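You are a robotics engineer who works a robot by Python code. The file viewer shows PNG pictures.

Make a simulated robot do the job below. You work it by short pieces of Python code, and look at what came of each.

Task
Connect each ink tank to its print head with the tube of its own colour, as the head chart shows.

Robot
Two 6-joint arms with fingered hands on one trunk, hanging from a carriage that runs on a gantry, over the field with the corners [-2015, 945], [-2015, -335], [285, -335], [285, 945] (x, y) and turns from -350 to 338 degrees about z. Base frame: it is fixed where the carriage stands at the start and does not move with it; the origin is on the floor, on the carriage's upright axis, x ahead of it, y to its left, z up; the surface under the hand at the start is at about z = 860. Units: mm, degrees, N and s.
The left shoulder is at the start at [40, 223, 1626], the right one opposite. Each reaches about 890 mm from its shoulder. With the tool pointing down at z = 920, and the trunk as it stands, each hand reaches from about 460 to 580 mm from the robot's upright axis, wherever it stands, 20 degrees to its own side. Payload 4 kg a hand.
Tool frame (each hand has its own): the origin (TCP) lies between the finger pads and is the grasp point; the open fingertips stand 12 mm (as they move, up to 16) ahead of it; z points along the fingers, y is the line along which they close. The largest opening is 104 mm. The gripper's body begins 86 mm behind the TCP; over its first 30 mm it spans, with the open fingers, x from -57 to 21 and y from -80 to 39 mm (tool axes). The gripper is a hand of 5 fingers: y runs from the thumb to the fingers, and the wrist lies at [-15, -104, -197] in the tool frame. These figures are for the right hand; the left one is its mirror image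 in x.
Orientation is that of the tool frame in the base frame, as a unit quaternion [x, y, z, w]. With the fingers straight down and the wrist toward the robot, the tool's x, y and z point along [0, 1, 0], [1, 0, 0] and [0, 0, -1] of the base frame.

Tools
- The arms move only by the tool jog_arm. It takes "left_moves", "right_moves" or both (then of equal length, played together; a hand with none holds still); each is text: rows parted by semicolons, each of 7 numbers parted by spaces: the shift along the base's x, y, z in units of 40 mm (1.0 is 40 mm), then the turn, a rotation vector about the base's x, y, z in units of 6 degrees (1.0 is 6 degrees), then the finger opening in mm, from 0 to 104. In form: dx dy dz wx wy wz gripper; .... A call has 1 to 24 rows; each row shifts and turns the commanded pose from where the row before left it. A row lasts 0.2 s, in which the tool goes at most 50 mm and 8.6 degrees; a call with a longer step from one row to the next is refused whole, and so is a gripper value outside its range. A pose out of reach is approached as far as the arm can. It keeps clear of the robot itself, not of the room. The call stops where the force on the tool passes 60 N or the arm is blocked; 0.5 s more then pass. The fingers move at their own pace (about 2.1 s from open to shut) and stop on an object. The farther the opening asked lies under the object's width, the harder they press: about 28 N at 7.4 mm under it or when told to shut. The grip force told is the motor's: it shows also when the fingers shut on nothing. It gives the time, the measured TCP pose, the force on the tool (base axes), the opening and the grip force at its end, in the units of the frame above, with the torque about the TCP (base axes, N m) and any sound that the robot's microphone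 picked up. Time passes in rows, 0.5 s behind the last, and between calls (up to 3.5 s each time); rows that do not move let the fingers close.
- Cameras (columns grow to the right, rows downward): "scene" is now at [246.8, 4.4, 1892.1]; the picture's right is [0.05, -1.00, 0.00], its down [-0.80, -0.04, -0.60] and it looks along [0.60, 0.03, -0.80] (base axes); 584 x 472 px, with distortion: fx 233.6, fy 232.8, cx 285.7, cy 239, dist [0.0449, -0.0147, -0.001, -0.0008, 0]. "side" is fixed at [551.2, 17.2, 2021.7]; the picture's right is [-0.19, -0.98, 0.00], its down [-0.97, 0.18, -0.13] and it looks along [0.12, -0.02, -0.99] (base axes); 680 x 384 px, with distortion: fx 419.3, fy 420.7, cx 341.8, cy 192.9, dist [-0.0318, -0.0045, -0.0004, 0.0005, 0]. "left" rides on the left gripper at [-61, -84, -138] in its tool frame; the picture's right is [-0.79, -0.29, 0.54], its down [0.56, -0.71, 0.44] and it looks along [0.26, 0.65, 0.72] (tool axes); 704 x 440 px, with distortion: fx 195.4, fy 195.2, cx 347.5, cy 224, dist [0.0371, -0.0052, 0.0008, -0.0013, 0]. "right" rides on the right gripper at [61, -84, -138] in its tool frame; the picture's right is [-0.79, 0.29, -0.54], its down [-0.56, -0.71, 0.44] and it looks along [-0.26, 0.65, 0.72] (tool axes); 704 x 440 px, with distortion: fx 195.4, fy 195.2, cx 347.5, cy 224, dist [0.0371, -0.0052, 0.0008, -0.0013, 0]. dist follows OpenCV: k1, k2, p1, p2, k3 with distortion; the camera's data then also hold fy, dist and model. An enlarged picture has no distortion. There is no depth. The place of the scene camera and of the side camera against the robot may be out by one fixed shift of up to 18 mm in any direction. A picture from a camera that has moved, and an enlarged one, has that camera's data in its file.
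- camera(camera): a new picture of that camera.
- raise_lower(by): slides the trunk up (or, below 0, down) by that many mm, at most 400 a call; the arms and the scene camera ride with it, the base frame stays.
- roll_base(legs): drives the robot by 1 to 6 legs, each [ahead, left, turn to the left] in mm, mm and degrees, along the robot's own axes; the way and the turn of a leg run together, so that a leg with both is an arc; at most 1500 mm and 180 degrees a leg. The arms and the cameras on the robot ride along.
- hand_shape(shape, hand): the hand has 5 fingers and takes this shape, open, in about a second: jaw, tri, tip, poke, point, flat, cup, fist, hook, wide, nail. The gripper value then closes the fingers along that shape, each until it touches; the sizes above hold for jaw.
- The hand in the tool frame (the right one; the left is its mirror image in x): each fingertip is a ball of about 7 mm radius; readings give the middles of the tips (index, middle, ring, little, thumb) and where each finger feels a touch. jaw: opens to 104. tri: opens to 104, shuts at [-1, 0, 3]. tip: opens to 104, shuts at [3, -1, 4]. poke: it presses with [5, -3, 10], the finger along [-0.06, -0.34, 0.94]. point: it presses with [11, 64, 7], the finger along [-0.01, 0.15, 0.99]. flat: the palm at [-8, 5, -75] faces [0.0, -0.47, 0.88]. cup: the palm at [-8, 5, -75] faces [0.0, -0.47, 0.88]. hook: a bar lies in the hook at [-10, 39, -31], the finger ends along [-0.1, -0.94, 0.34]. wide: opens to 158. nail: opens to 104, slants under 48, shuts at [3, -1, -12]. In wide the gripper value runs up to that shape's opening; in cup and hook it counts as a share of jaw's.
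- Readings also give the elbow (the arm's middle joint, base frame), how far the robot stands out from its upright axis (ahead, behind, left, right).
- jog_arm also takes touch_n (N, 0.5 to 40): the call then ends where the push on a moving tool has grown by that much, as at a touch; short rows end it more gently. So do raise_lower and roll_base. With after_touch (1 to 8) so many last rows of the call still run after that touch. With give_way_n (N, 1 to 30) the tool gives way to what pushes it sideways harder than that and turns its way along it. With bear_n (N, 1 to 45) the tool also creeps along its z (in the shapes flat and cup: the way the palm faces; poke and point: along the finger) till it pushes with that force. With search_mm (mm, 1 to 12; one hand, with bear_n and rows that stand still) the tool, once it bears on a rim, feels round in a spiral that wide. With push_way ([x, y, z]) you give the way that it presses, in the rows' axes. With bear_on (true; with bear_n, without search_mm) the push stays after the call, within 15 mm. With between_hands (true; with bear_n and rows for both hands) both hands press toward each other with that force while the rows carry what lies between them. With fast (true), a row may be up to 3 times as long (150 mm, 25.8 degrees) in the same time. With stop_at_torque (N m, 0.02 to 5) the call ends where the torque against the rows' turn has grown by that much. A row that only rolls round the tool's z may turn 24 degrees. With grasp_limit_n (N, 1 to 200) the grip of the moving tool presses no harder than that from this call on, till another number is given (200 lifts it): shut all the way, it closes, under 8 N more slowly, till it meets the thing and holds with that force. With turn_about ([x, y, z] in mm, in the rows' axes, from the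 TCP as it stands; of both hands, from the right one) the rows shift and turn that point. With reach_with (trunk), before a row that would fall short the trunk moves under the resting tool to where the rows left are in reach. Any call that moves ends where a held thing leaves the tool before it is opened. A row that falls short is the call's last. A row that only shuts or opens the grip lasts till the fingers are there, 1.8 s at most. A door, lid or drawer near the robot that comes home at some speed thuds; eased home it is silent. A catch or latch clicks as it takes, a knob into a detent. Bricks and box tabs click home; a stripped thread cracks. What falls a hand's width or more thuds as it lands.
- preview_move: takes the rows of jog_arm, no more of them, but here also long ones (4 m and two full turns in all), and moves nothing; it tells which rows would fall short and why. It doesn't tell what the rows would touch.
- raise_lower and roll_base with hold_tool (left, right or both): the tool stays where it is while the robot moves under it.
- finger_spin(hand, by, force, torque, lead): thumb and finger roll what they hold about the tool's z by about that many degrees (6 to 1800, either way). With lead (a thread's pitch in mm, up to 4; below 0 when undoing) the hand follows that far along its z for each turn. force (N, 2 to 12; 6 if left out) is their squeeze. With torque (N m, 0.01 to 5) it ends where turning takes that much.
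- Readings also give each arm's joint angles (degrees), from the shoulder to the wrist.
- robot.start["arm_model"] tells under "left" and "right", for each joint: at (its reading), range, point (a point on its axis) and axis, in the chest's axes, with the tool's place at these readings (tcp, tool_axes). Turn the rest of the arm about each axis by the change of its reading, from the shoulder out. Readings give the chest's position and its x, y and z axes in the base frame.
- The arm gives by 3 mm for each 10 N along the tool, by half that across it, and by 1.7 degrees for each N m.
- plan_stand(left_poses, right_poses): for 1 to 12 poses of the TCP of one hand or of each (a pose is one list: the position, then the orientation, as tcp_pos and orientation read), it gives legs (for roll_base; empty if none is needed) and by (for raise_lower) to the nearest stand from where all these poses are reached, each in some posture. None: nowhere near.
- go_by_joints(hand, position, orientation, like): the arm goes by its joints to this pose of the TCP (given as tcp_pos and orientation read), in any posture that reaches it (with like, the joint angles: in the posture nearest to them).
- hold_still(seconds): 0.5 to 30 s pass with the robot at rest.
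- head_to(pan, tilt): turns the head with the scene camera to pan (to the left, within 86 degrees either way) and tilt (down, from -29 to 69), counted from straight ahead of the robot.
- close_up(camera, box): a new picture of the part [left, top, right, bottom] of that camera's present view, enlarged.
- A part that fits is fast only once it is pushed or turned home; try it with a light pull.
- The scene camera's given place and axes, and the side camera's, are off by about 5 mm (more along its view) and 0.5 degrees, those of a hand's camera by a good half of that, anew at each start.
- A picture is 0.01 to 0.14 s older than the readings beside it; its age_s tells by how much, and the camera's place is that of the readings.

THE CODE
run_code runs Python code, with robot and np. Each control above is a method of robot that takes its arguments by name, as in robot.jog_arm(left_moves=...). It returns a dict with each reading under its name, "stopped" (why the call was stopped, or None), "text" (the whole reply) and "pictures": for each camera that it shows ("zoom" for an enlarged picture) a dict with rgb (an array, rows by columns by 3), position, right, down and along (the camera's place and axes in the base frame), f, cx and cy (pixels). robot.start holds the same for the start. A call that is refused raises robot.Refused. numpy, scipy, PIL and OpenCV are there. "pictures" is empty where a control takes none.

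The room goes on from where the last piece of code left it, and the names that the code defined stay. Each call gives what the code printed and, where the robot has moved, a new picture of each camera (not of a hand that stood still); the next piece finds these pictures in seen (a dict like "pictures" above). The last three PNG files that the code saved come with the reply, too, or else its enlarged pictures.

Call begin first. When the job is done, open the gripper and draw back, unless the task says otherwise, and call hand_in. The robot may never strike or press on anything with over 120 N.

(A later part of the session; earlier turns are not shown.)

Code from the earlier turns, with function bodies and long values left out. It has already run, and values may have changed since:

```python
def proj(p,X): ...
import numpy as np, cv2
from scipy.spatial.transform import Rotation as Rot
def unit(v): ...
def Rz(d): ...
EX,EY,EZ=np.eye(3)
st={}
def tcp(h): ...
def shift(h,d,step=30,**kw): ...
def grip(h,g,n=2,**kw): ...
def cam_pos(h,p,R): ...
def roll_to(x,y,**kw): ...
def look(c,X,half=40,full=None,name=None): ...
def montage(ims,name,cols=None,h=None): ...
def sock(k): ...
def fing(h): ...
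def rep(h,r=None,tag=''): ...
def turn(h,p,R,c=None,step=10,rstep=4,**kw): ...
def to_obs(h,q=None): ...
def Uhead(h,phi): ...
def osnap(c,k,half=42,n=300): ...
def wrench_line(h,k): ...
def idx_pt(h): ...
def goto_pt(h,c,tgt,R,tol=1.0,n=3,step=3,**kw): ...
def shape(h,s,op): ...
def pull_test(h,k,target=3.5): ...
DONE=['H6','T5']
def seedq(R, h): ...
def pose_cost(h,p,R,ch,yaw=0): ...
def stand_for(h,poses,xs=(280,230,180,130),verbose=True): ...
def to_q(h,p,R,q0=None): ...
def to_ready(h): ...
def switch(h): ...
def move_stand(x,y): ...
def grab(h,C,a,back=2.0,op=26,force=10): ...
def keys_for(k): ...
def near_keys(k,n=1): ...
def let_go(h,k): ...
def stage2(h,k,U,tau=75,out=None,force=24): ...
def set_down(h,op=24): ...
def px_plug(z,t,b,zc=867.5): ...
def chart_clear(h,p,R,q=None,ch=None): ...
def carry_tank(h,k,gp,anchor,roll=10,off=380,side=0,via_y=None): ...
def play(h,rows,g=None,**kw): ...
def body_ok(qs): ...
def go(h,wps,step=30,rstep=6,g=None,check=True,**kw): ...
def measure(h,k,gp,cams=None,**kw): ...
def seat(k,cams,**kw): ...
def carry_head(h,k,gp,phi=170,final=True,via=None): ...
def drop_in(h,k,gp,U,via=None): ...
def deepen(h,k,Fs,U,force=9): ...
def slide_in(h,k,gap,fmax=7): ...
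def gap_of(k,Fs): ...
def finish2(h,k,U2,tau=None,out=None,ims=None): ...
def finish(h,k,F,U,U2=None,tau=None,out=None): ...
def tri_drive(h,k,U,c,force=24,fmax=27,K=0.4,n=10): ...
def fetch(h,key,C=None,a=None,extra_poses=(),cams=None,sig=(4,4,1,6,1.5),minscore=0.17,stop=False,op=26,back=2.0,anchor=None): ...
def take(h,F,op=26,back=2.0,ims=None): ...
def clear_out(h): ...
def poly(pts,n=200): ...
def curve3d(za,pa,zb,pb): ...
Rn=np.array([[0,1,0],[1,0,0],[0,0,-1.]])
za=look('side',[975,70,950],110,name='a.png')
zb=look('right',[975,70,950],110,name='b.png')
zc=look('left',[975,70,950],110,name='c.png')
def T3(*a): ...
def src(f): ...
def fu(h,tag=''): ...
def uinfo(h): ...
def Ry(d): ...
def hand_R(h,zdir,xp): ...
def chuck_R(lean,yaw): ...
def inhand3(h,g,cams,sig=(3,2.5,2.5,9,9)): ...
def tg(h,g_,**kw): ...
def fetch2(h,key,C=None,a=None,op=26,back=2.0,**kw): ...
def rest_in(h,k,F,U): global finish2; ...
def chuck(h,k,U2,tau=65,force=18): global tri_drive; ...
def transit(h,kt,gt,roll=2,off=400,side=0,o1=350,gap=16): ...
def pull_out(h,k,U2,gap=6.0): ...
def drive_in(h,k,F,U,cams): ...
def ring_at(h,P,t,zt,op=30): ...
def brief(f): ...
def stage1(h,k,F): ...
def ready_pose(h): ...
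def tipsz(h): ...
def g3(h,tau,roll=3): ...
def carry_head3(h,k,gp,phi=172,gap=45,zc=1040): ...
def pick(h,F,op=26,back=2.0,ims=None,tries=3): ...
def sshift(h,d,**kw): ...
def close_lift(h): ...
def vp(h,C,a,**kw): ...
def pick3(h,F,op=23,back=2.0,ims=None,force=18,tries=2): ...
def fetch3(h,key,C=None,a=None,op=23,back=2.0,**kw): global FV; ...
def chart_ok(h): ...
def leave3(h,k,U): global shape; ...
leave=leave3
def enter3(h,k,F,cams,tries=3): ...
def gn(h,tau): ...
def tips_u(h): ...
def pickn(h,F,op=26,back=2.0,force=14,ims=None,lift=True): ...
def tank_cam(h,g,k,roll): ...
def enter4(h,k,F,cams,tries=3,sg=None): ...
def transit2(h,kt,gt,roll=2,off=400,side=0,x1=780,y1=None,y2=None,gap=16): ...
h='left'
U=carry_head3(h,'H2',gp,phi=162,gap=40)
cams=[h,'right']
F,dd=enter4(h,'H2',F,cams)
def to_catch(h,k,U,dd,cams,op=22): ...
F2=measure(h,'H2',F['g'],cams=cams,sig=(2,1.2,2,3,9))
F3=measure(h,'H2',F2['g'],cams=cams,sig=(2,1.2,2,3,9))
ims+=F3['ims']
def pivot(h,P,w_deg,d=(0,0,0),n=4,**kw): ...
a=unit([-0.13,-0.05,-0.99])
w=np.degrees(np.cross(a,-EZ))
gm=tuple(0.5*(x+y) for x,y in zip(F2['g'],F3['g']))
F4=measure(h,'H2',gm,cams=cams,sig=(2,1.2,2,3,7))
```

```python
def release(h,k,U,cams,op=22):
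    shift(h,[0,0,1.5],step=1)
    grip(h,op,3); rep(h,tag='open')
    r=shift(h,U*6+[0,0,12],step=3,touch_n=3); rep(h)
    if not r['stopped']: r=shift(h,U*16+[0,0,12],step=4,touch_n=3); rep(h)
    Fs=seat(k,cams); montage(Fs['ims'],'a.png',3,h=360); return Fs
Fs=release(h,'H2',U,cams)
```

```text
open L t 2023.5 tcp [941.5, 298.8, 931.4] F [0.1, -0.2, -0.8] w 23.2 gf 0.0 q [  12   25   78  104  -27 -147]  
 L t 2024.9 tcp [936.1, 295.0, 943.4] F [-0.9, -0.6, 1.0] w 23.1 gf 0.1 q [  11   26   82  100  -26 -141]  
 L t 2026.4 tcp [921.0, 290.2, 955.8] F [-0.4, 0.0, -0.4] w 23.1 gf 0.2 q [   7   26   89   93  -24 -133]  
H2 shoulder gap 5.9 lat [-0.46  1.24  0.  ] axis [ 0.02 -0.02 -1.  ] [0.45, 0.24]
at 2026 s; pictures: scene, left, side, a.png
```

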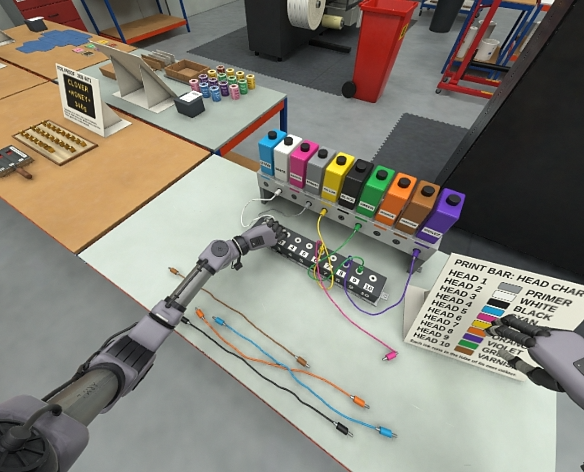

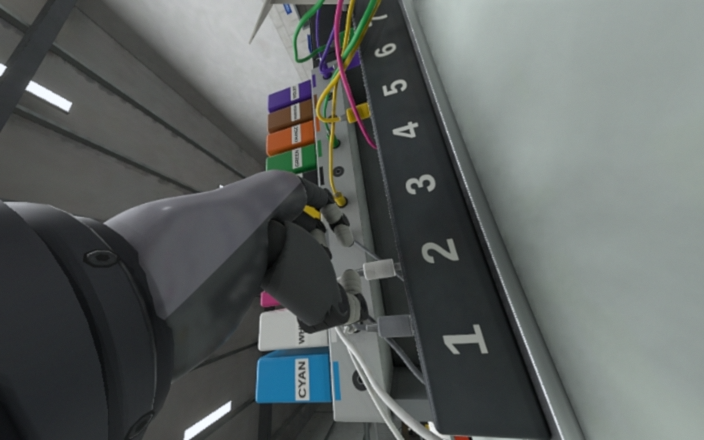

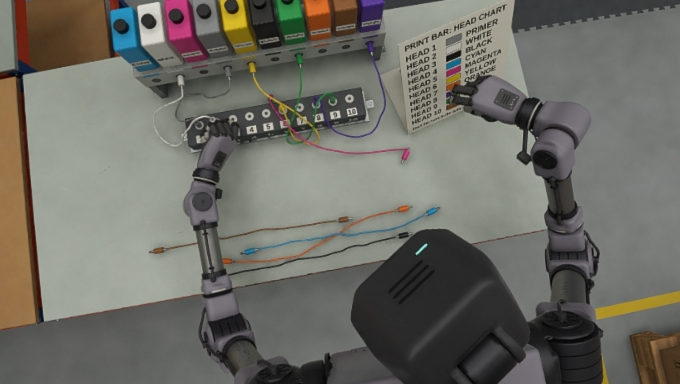

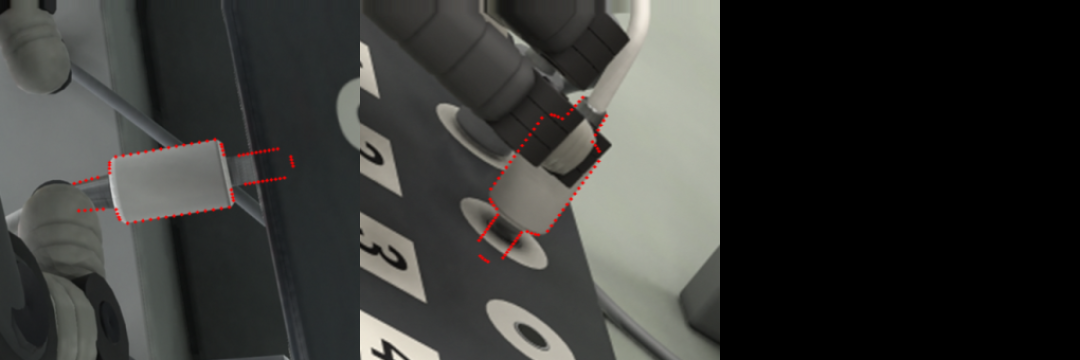

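```python
U2=Uhead(h,160)
ok,ims=stage2(h,'H2',U2,tau=70)
print(ok,DONE); rep(h); fing(h)
montage(list(ims)+[osnap(h,'H2'),osnap('right','H2')],'a.png',4,h=300)
```

```text
at grip [-0.41 -0.08 -0.39] [0.1, 0.1, -0.1] None
  push fa 11.0 fu 3.4 ft 1.2 | back 20.9 u 0.1 t 0.8 | Mu -10 Mt -20 | th [-0.2, -10.5, 2.8] touch xx--x gf 24  
  push fa 10.0 fu 3.4 ft 0.3 | back 18.0 u 0.4 t 0.3 | Mu 7 Mt 35 | th [-0.2, -10.5, 2.8] touch xx--x gf 24 ['heard: snap'] 
  pull fa 0.3 ;  pull fa -0.4 ;  pull fa -3.0 ;
True ['H6', 'T5', 'H8', 'T10', 'H9', 'T7', 'T4', 'H1', 'T2', 'H2']
 L t 2045.0 tcp [928.6, 296.2, 937.4] F [1.0, 0.2, -3.0] w 4.9 gf 23.8 q [ 37  20  67  49 -80 -83]  
  w 4.9 gf 23.8 idx [-6.4, 11.7, 4.5] thumb [-0.6, -9.7, 2.5] touch [[-4.8, 7.4, 5.6], [-0.1, -5.4, 2.8]] [[6.1, 5.8, 2.2]]
at 2045 s; pictures: scene, left, side, a.png
```

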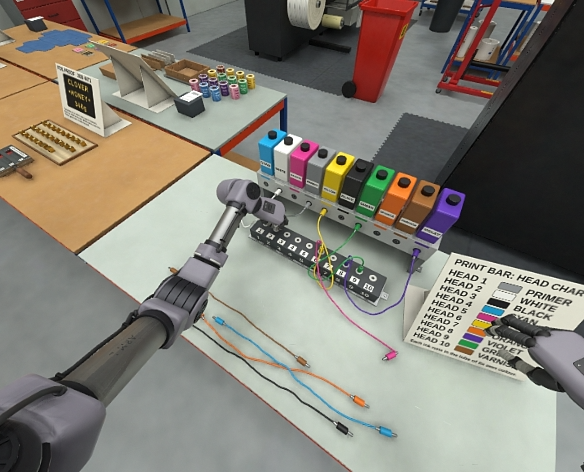

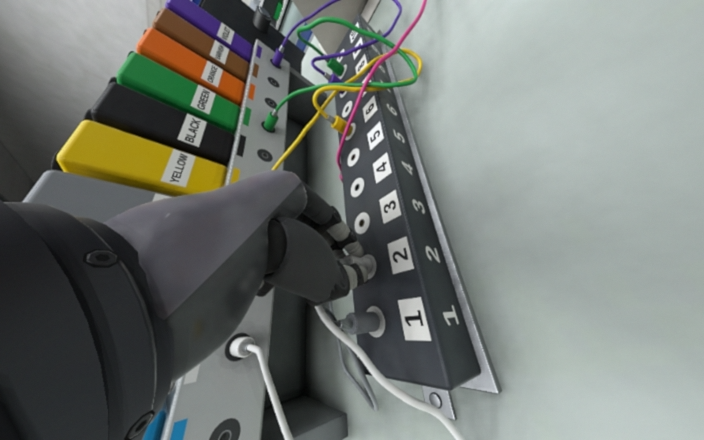

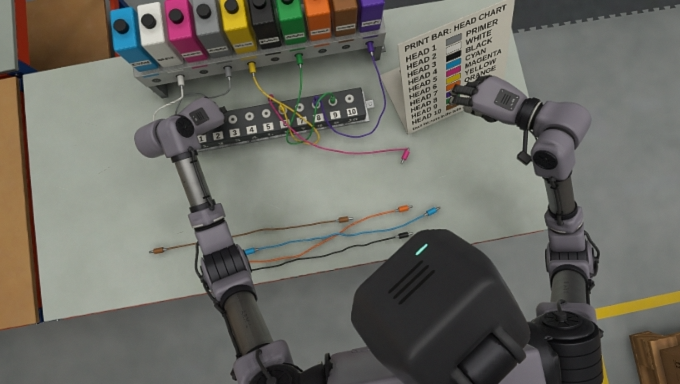

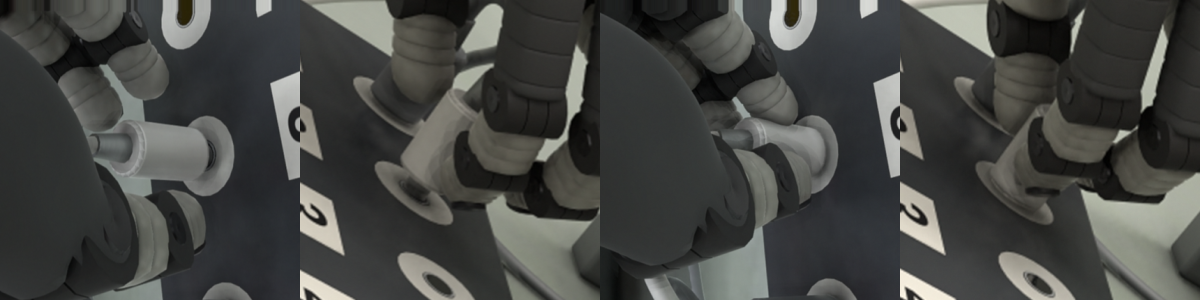

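```python
res=leave(h,'H2',U2); clear_out(h); rep(h)
z1=look('side',[930,130,930],290,name='b.png'); z2=look('scene',[950,300,930],130,name='c.png')
```

```text
H2 shoulder gap 0.4 lat [ 0.26 -0.11  0.  ] axis [ 0.01 -0.01 -1.  ] [0.33, 0.31]
left L t 2052.8 tcp [929.9, 295.8, 1038.7] F [0.4, 0.1, -0.1] w 27.9 gf 0.1 q [ 41  22  79  50 -91 -73]  
obs L t 2057.5 tcp [793.4, 166.7, 1084.1] F [0.5, 1.1, -0.2] w 27.9 gf 0.0 q [ 13  23 126  42 -88  50]  
 L t 2057.5 tcp [793.4, 166.7, 1084.1] F [0.5, 1.1, -0.2] w 27.9 gf 0.0 q [ 13  23 126  42 -88  50]
at 2058 s; pictures: scene, left, side, b.png, c.png
```

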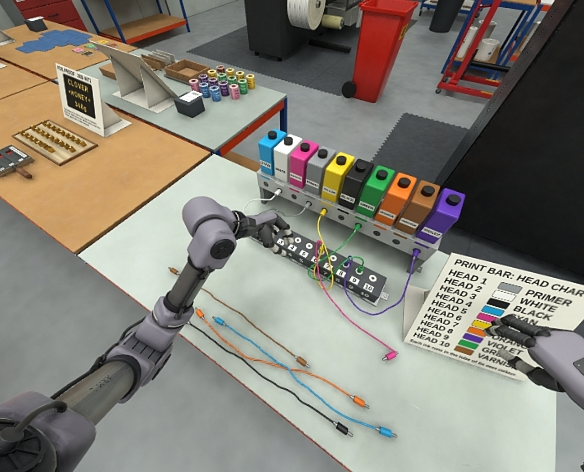

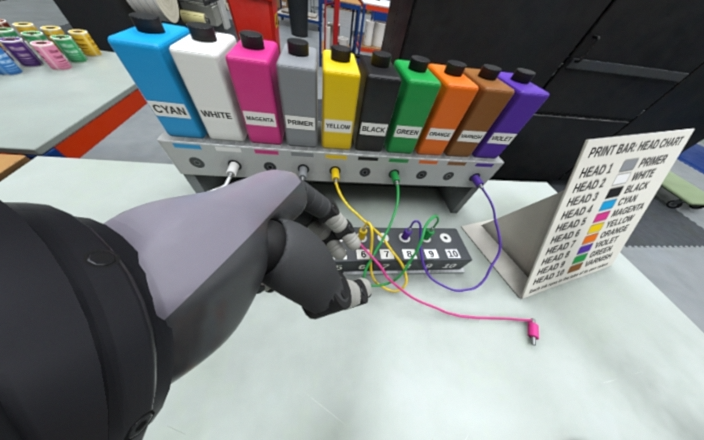

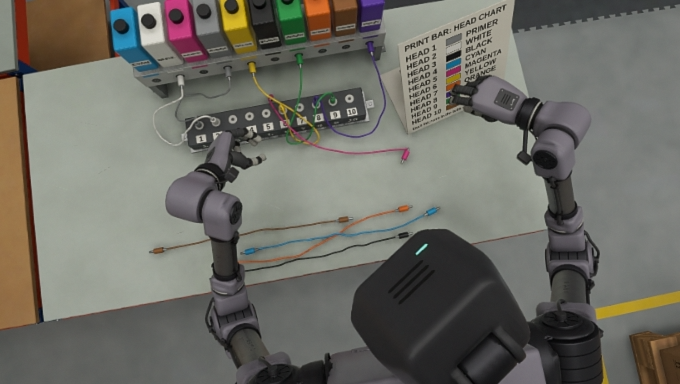

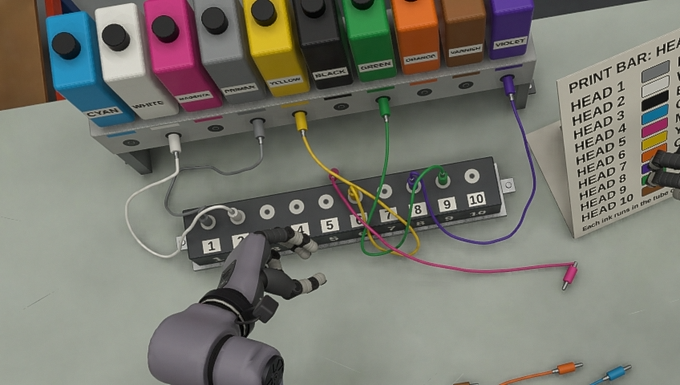

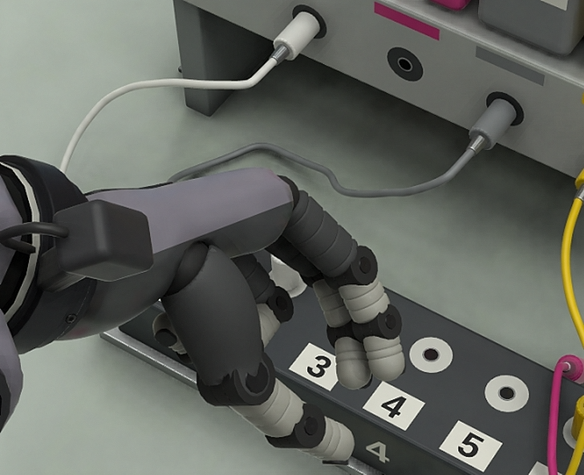

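```python
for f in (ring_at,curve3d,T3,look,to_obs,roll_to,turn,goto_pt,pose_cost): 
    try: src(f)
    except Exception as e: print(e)
P0=np.array([860,30,905.])
zl=look('left',P0,150,name='a.png'); zs=look('scene',P0,150,name='b.png'); zr=look('right',P0,130,name='c.png')
```

```text
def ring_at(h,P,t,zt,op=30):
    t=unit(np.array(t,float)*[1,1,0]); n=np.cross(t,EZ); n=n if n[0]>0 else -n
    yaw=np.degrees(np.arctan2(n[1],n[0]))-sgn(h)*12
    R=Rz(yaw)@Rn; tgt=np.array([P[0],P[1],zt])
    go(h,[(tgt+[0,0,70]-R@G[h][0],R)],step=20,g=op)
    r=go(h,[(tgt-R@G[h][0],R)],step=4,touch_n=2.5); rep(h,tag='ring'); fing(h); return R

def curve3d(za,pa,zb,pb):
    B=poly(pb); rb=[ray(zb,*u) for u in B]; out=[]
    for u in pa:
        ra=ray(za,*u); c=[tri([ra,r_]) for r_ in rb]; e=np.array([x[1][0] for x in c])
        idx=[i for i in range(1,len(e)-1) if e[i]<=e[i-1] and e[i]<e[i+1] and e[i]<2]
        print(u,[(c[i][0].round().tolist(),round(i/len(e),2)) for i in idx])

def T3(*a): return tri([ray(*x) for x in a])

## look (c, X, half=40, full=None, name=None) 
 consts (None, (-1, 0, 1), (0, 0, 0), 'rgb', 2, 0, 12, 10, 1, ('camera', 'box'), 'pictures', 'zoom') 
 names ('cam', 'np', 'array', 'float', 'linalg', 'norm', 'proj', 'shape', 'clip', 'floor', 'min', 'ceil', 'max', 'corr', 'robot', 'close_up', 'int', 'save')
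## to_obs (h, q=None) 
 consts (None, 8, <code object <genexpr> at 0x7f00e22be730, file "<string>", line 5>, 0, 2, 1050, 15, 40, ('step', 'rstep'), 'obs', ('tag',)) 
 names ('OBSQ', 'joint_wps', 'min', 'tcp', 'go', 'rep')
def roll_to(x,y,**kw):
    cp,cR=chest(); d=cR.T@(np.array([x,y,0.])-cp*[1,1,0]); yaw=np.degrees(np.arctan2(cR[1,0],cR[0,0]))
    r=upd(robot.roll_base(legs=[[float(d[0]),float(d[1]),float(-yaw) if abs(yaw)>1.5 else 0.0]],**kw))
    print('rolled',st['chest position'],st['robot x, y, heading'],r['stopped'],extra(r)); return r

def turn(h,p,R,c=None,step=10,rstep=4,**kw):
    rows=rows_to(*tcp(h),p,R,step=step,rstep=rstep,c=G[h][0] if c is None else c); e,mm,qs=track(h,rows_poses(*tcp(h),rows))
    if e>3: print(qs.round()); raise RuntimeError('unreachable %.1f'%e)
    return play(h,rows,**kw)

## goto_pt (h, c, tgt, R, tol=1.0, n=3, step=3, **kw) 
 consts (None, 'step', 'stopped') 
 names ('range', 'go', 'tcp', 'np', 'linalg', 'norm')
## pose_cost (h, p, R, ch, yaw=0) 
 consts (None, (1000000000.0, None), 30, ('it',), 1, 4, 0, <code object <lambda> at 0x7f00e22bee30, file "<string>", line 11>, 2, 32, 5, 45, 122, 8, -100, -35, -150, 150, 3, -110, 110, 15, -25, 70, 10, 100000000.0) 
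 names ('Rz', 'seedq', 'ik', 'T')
at 2058 s; pictures: a.png, b.png, c.png
```

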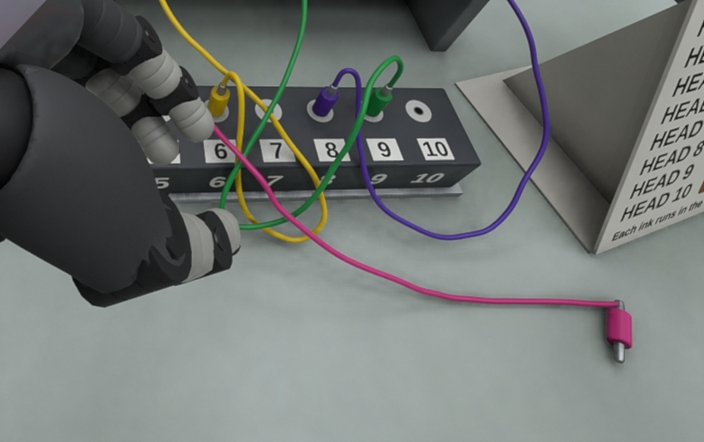

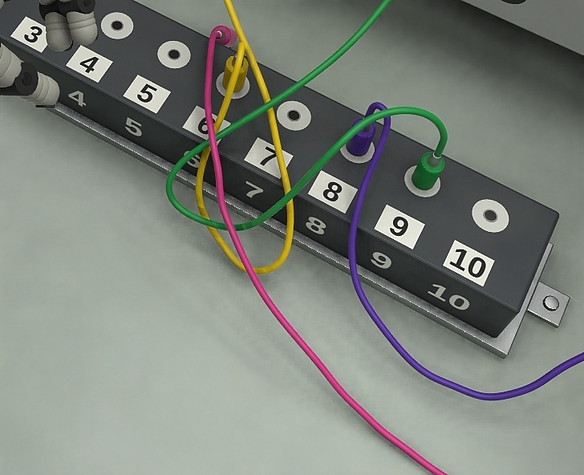

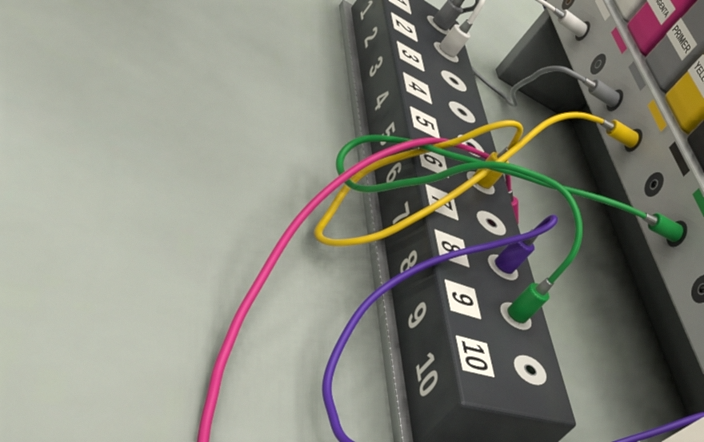

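```python
pa=[(211,60),(210,120),(217,170),(228,225),(250,275),(267,301),(285,325),(307,355),(330,385),(380,430),(440,472)]
pb=[(512,195),(508,165),(480,147),(440,140),(400,150),(350,175),(300,215),(265,275),(230,335),(212,385),(202,440)]
pl=[(213,128),(240,157),(272,195),(300,225),(345,258),(400,282),(450,297),(530,300),(615,303)]
curve3d(zs,pa,zr,pb)
print('left'); curve3d(zs,pa,zl,pl)
print('yellow loop front'); curve3d(zs,[(200,200),(225,255),(255,272),(285,255),(291,220)],zr,[(420,150),(370,172),(335,205),(318,232),(335,243),(375,236),(430,212),(480,180)])
print('green loop front'); curve3d(zs,[(200,148),(175,170),(172,200),(200,222),(240,227),(270,208)],zr,[(430,145),(380,137),(350,143),(338,163),(355,186),(400,182),(450,170)])
print(px_plug(zl,(621,362),(619,302)))
```

```text
(211, 60) [([930.0, 129.0, 935.0], 0.11)]
(210, 120) [([887.0, 107.0, 937.0], 0.2)]
(217, 170) [([862.0, 88.0, 928.0], 0.28)]
(228, 225) [([840.0, 66.0, 912.0], 0.39)]
(250, 275) [([823.0, 40.0, 897.0], 0.48)]
(267, 301) [([815.0, 23.0, 893.0], 0.54)]
(285, 325) [([811.0, 7.0, 884.0], 0.59)]
(307, 355) [([806.0, -13.0, 872.0], 0.68)]
(330, 385) [([800.0, -33.0, 861.0], 0.76)]
(380, 430) [([793.0, -71.0, 858.0], 0.88)]
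(440, 472) []
left
(211, 60) []
(210, 120) [([889.0, 108.0, 934.0], 0.06)]
(217, 170) [([861.0, 87.0, 931.0], 0.16)]
(228, 225) [([835.0, 65.0, 922.0], 0.27)]
(250, 275) [([814.0, 39.0, 918.0], 0.38), ([752.0, 28.0, 1058.0], 0.84)]
(267, 301) [([808.0, 23.0, 911.0], 0.43), ([760.0, 17.0, 1022.0], 0.74)]
(285, 325) [([799.0, 7.0, 912.0], 0.49), ([767.0, 5.0, 989.0], 0.69)]
(307, 355) [([776.0, -13.0, 946.0], 0.64)]
(330, 385) [([780.0, -32.0, 918.0], 0.64)]
(380, 430) [([791.0, -71.0, 863.0], 0.64)]
(440, 472) [([877.0, -144.0, 623.0], 0.46), ([792.0, -113.0, 850.0], 0.72)]
yellow loop front
(200, 200) [([858.0, 93.0, 887.0], 0.23), ([883.0, 101.0, 835.0], 0.55)]
(225, 255) [([844.0, 63.0, 861.0], 0.42)]
(255, 272) [([834.0, 39.0, 880.0], 0.42)]
(285, 255) [([829.0, 25.0, 936.0], 0.21), ([849.0, 27.0, 894.0], 0.56)]
(291, 220) [([841.0, 31.0, 958.0], 0.07), ([866.0, 34.0, 908.0], 0.69)]
green loop front
(200, 148) [([871.0, 105.0, 927.0], 0.1), ([889.0, 111.0, 893.0], 0.8)]
(175, 170) [([856.0, 113.0, 913.0], 0.26), ([876.0, 121.0, 872.0], 0.64)]
(172, 200) [([847.0, 109.0, 889.0], 0.44), ([849.0, 109.0, 885.0], 0.47)]
(200, 222) [([836.0, 83.0, 904.0], 0.45)]
(240, 227) [([828.0, 56.0, 942.0], 0.31), ([844.0, 59.0, 909.0], 0.58)]
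(270, 208) [([839.0, 44.0, 961.0], 0.14), ([855.0, 47.0, 931.0], 0.76)]
(array([ 761.78, -201.33,  867.5 ]), array([-0.83,  0.57,  0.  ]))
at 2058 s; pictures: none, as the robot has not moved
```

```python
h='left'
Rg=Rz(-14)@Rn; c3=np.array([0,0,3.5])
def rp(P,R=None): 
    R=Rg if R is None else R
    return (np.array(P,float)-R@c3,R)
x,y=stand_for(h,[rp([812,10,870]),rp([800,100,1020]),rp([810,165,1075]),rp([710,240,990])],xs=(280,230))
move_stand(x,y)
r=go(h,[rp([800,10,1020]),rp([812,10,935])],step=15,rstep=5,g=24); rep(h); fing(h)
P0=np.array([815,15,890.])
za=look('left',P0,60,name='a.png'); zb=look('right',P0,70,name='b.png'); zc=look('scene',P0,70,name='c.png')
for z in (za,zb,zc): print(proj(z,np.array([812,10,885.])))
```

```text
stand 12.7 230 -161 [[18, -11, 85, -2, -68, -14], [25, 3, 106, 12, -94, -10], [31, 16, 105, 25, -99, -6], [1, 44, 117, 44, -74, 5]]
rolled [229.5, -161.4, 1348.4] [230.8, -163.3, -0.2] None []
[[  15.   18.  124.   38.  -93.   43.]
 [  19.    9.  120.   28.  -98.   29.]
 [  22.    1.  116.   17. -100.   15.]
 [  24.   -6.  111.    8.  -98.    2.]
 [  25.  -12.  106.   -1.  -95.   -9.]
 [  24.  -14.  102.   -5.  -91.  -14.]
 [  23.  -13.   99.   -4.  -86.  -14.]
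 [  21.  -12.   96.   -4.  -81.  -14.]]
Traceback (most recent call last):
  File "code237", line 8, in <module>
    r=go(h,[rp([800,10,1020]),rp([812,10,935])],step=15,rstep=5,g=24); rep(h); fing(h)
RuntimeError: path not reachable e=0.0
at 2059 s; pictures: scene, right, left, side
```

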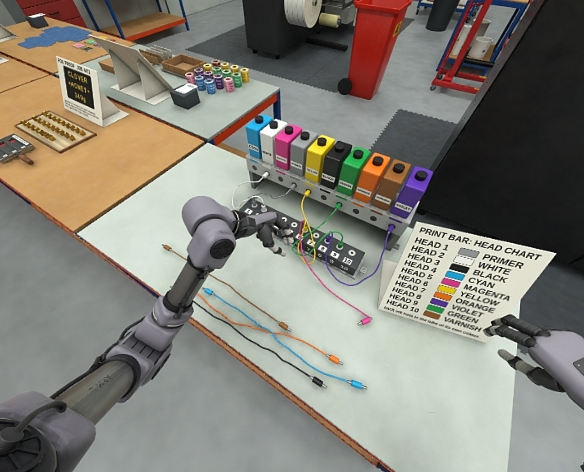

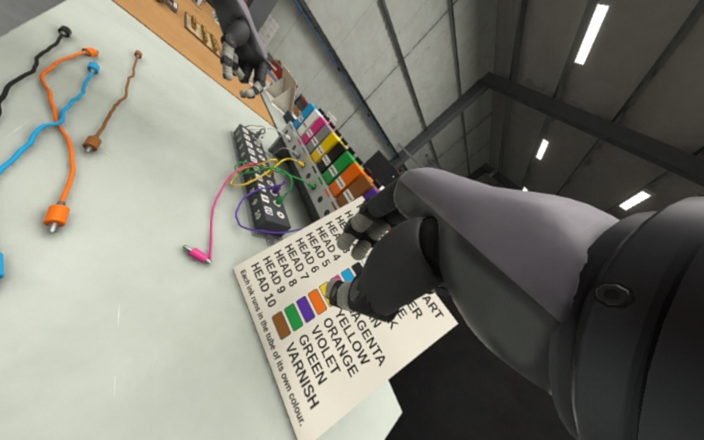

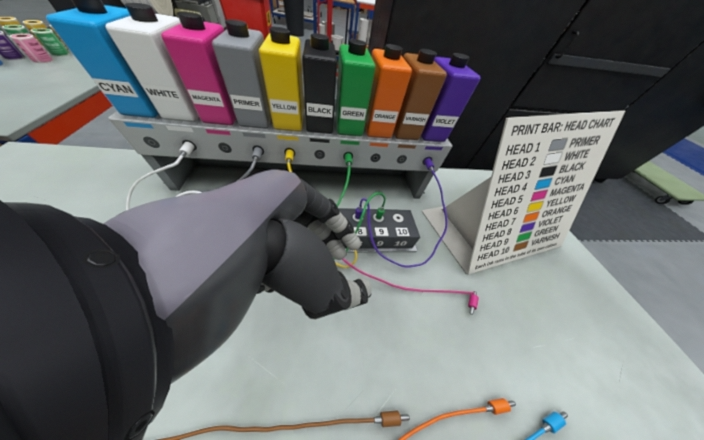

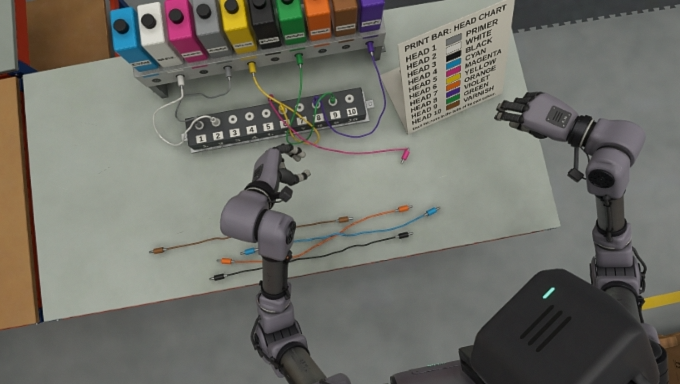

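```python
move_stand(260,-270)
r=go(h,[rp([800,10,1020]),rp([812,10,935])],step=15,rstep=5,g=24); rep(h); fing(h)
P0=np.array([815,15,890.])
za=look('left',P0,60,name='a.png'); zb=look('side',P0,90,name='b.png'); zc=look('scene',P0,70,name='c.png')
for z in (za,zb,zc): print(proj(z,np.array([812,10,885.])))
```

```text
rolled [260.9, -267.8, 1348.1] [257.6, -266.1, -0.2] None []
 L t 2064.1 tcp [811.3, 9.5, 937.8] F [-0.5, 0.7, -0.2] w 23.3 gf 0.0 q [ 15   7 102  15 -81 -11]  
  w 23.3 gf 0.0 idx [-7.7, 18.4, 3.6] thumb [-0.3, -19.3, 2.9] touch None 
[369.32 204.43]
[353.52 197.64]
[302.48 259.73]
at 2064 s; pictures: scene, right, left, side, a.png, b.png, c.png
```

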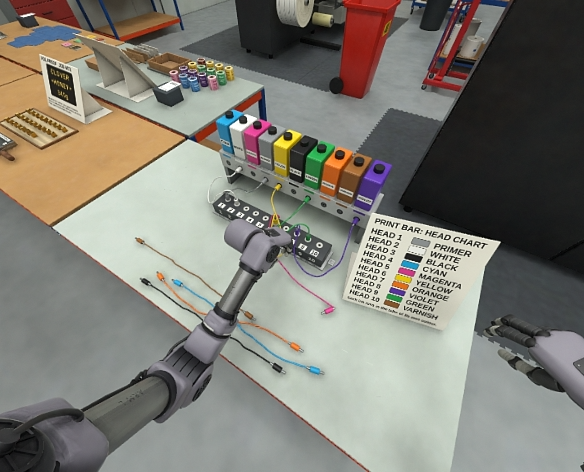

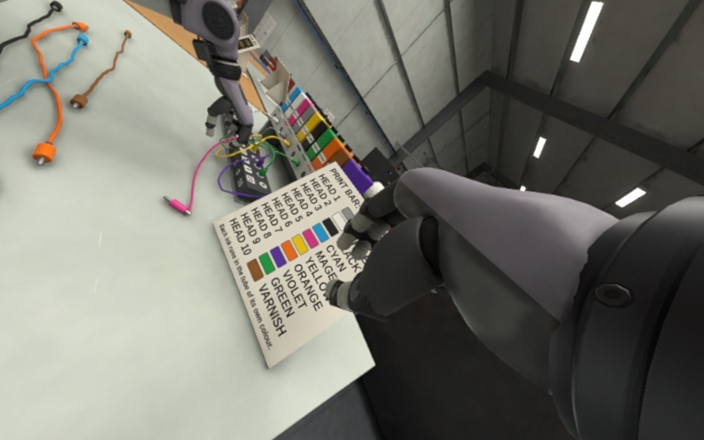

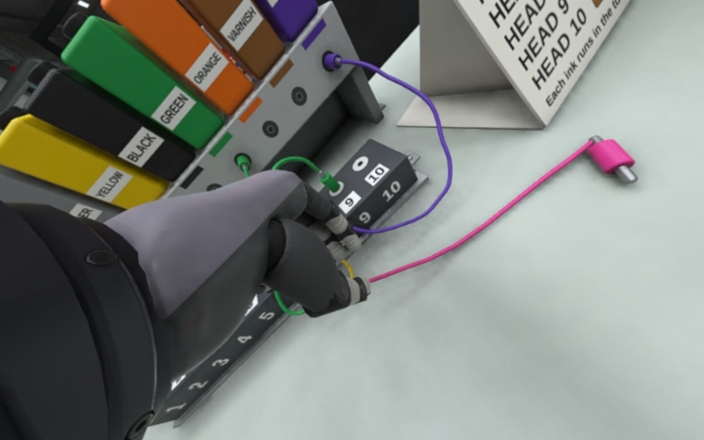

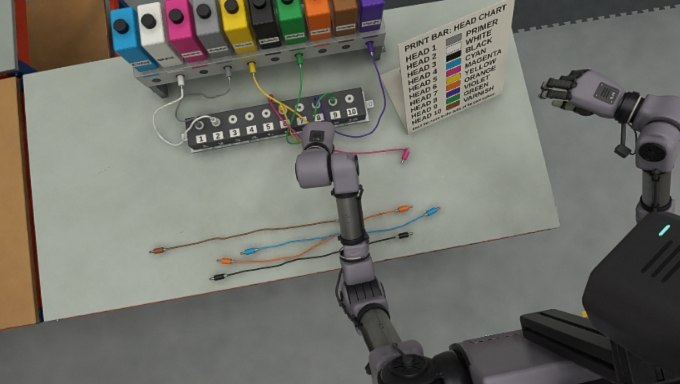

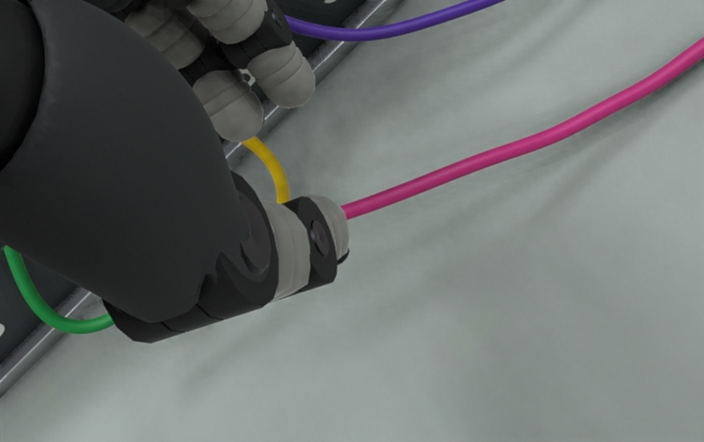

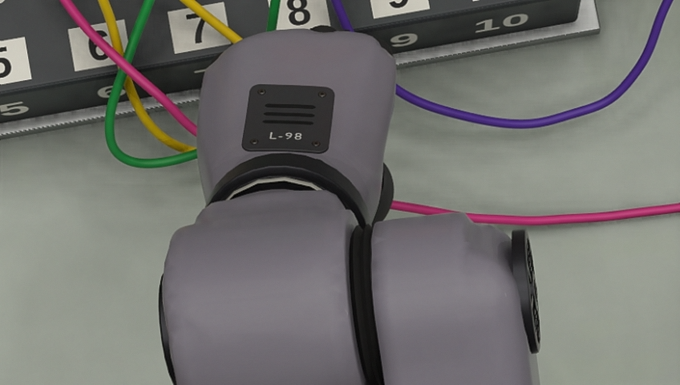

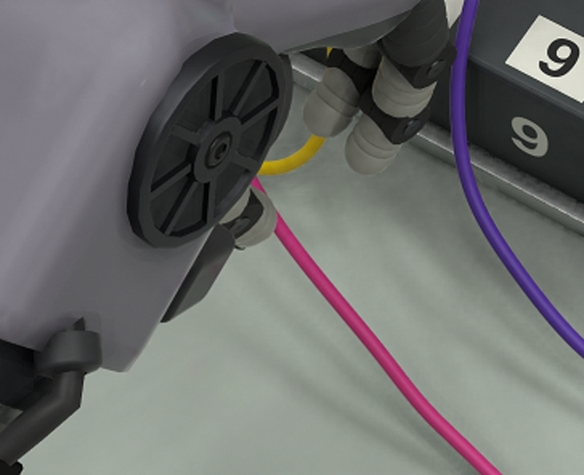

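```python
r=go(h,[rp([809,8,900]),rp([809,8,869])],step=4,touch_n=2.5); rep(h); fing(h)
za=look('left',P0,60,name='a.png'); zc=look('scene',P0,70,name='c.png'); zb=look('right',P0,70,name='b.png')
```

```text
L t 2067.9 tcp [810.2, 8.2, 872.2] F [0.3, -0.6, -0.3] w 23.3 gf 0.2 q [ 12   5  94  14 -71 -14]  
  w 23.3 gf 0.2 idx [-7.7, 18.4, 3.6] thumb [-0.3, -19.3, 2.9] touch None
at 2068 s; pictures: scene, left, side, a.png, c.png, b.png
```

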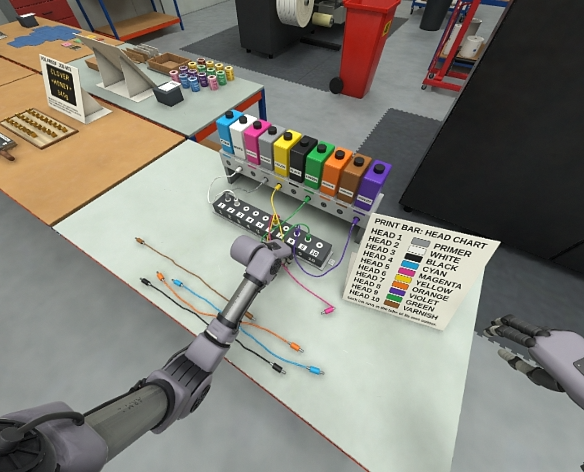

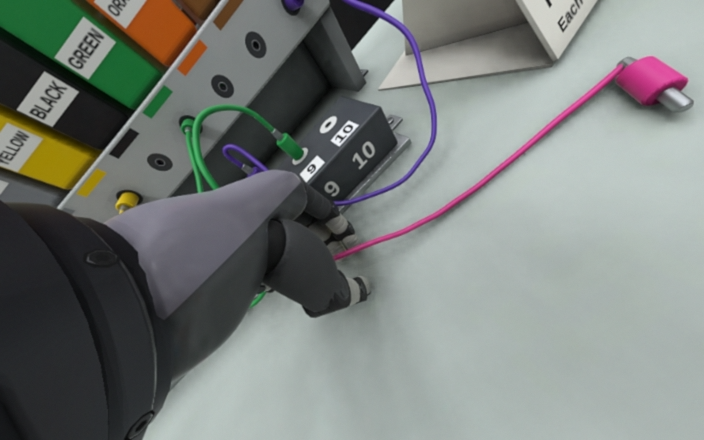

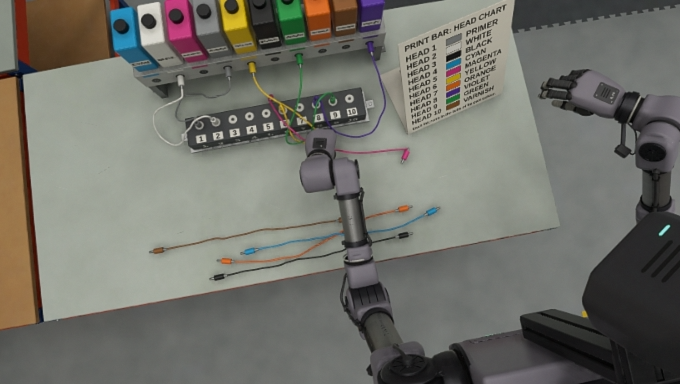

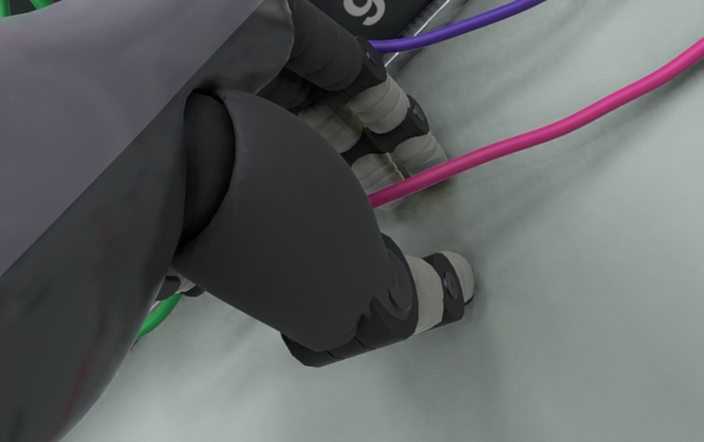

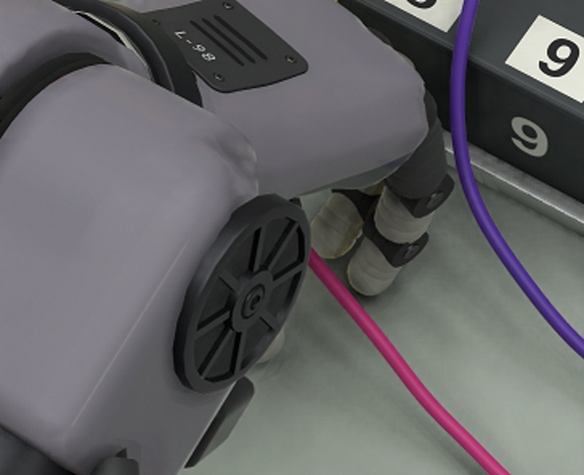

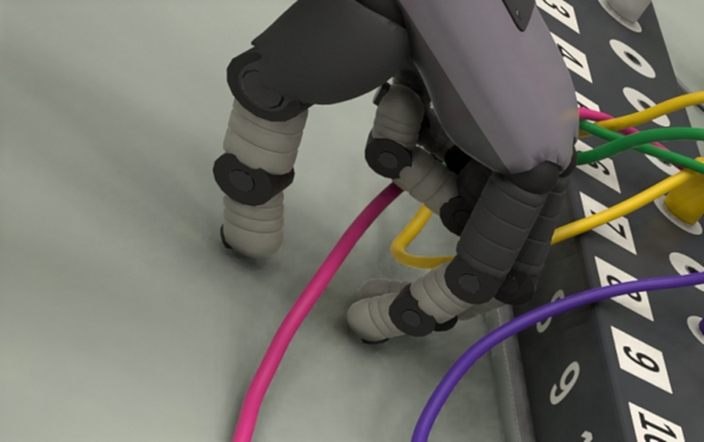

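```python
tg(h,0,grasp_limit_n=6); fing(h); rep(h)
ims=[look('right',P0,70)]
r=go(h,[rp([803,12,900]),rp([798,25,955])],step=6,touch_n=3); rep(h); fing(h)
ims.append(look('right',[850,50,930],130)); ims.append(look('scene',[850,50,930],130)); ims.append(look('left',[850,50,930],130))
montage([z['rgb'] for z in ims],'a.png',2,h=400)
```

```text
w 0.0 gf 5.8 idx [-5.8, 4.3, 4.6] thumb [-1.0, -5.9, 3.8] touch None 
 L t 2069.8 tcp [810.3, 8.2, 872.6] F [-0.2, 0.1, 0.3] w 0.0 gf 5.8 q [ 12   5  94  14 -71 -14]  
 L t 2075.1 tcp [796.7, 24.7, 958.0] F [-0.3, 0.1, -0.9] w 0.0 gf 5.9 q [ 14  10 108  18 -84  -9]  
  w 0.0 gf 5.9 idx [-6.0, 3.1, 3.4] thumb [0.8, -5.0, 4.2] touch None
at 2075 s; pictures: scene, left, side, a.png
```

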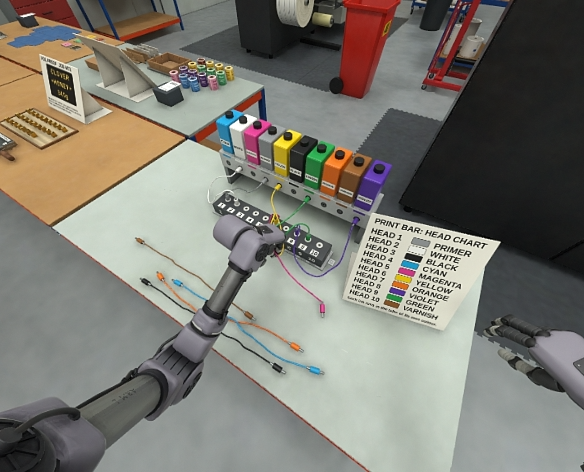

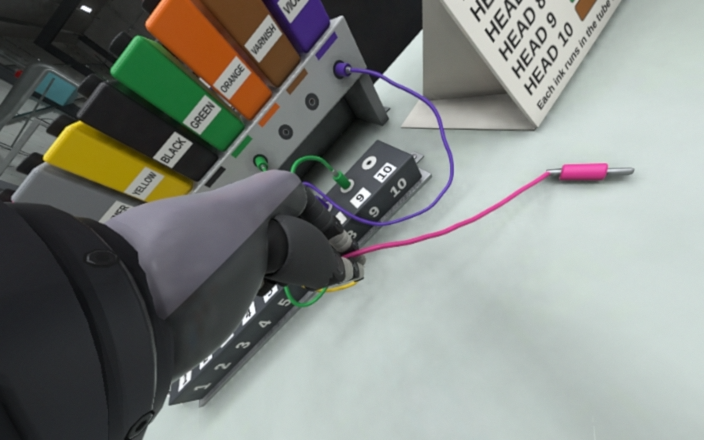

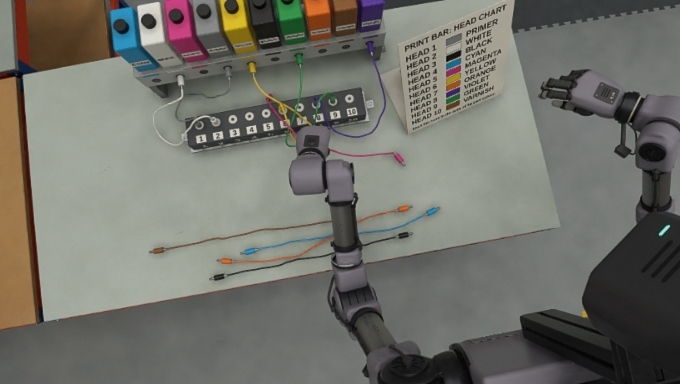

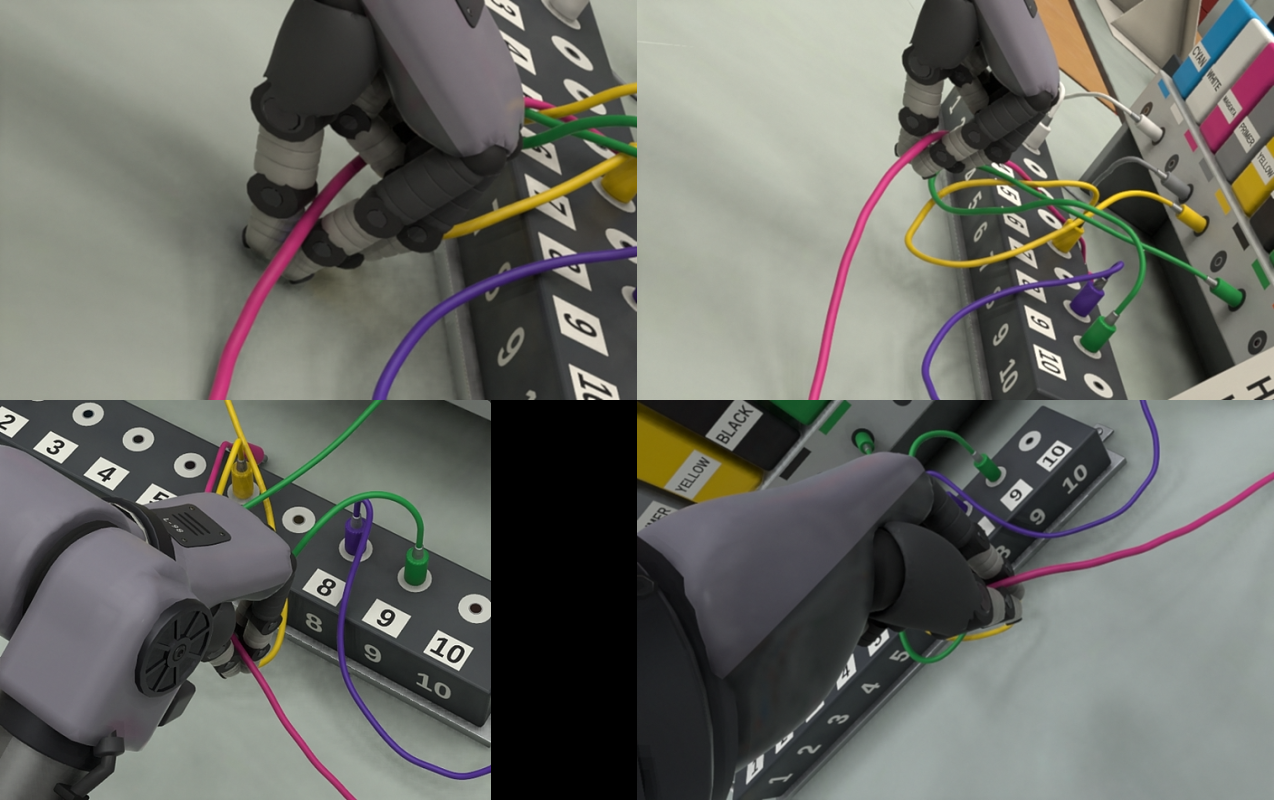

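```python
r=go(h,[rp([800,100,1020]),rp([820,170,1065])],step=8,touch_n=3); rep(h); fing(h)
def views(P,half,cs=('right','scene','left','side'),name='a.png'):
    zz=[look(c,P,half) for c in cs]; montage([z['rgb'] for z in zz],name,2,h=400); return zz
zz=views([890,130,960],140)
```

```text
L t 2083.1 tcp [821.3, 171.4, 1069.5] F [0.5, 0.1, -1.1] w 0.0 gf 6.9 q [ 25  39 102  46 -86  -5]  
  w 0.0 gf 6.9 idx [-6.0, 3.1, 3.4] thumb [0.8, -5.0, 4.2] touch None
at 2084 s; pictures: scene, left, side, a.png
```

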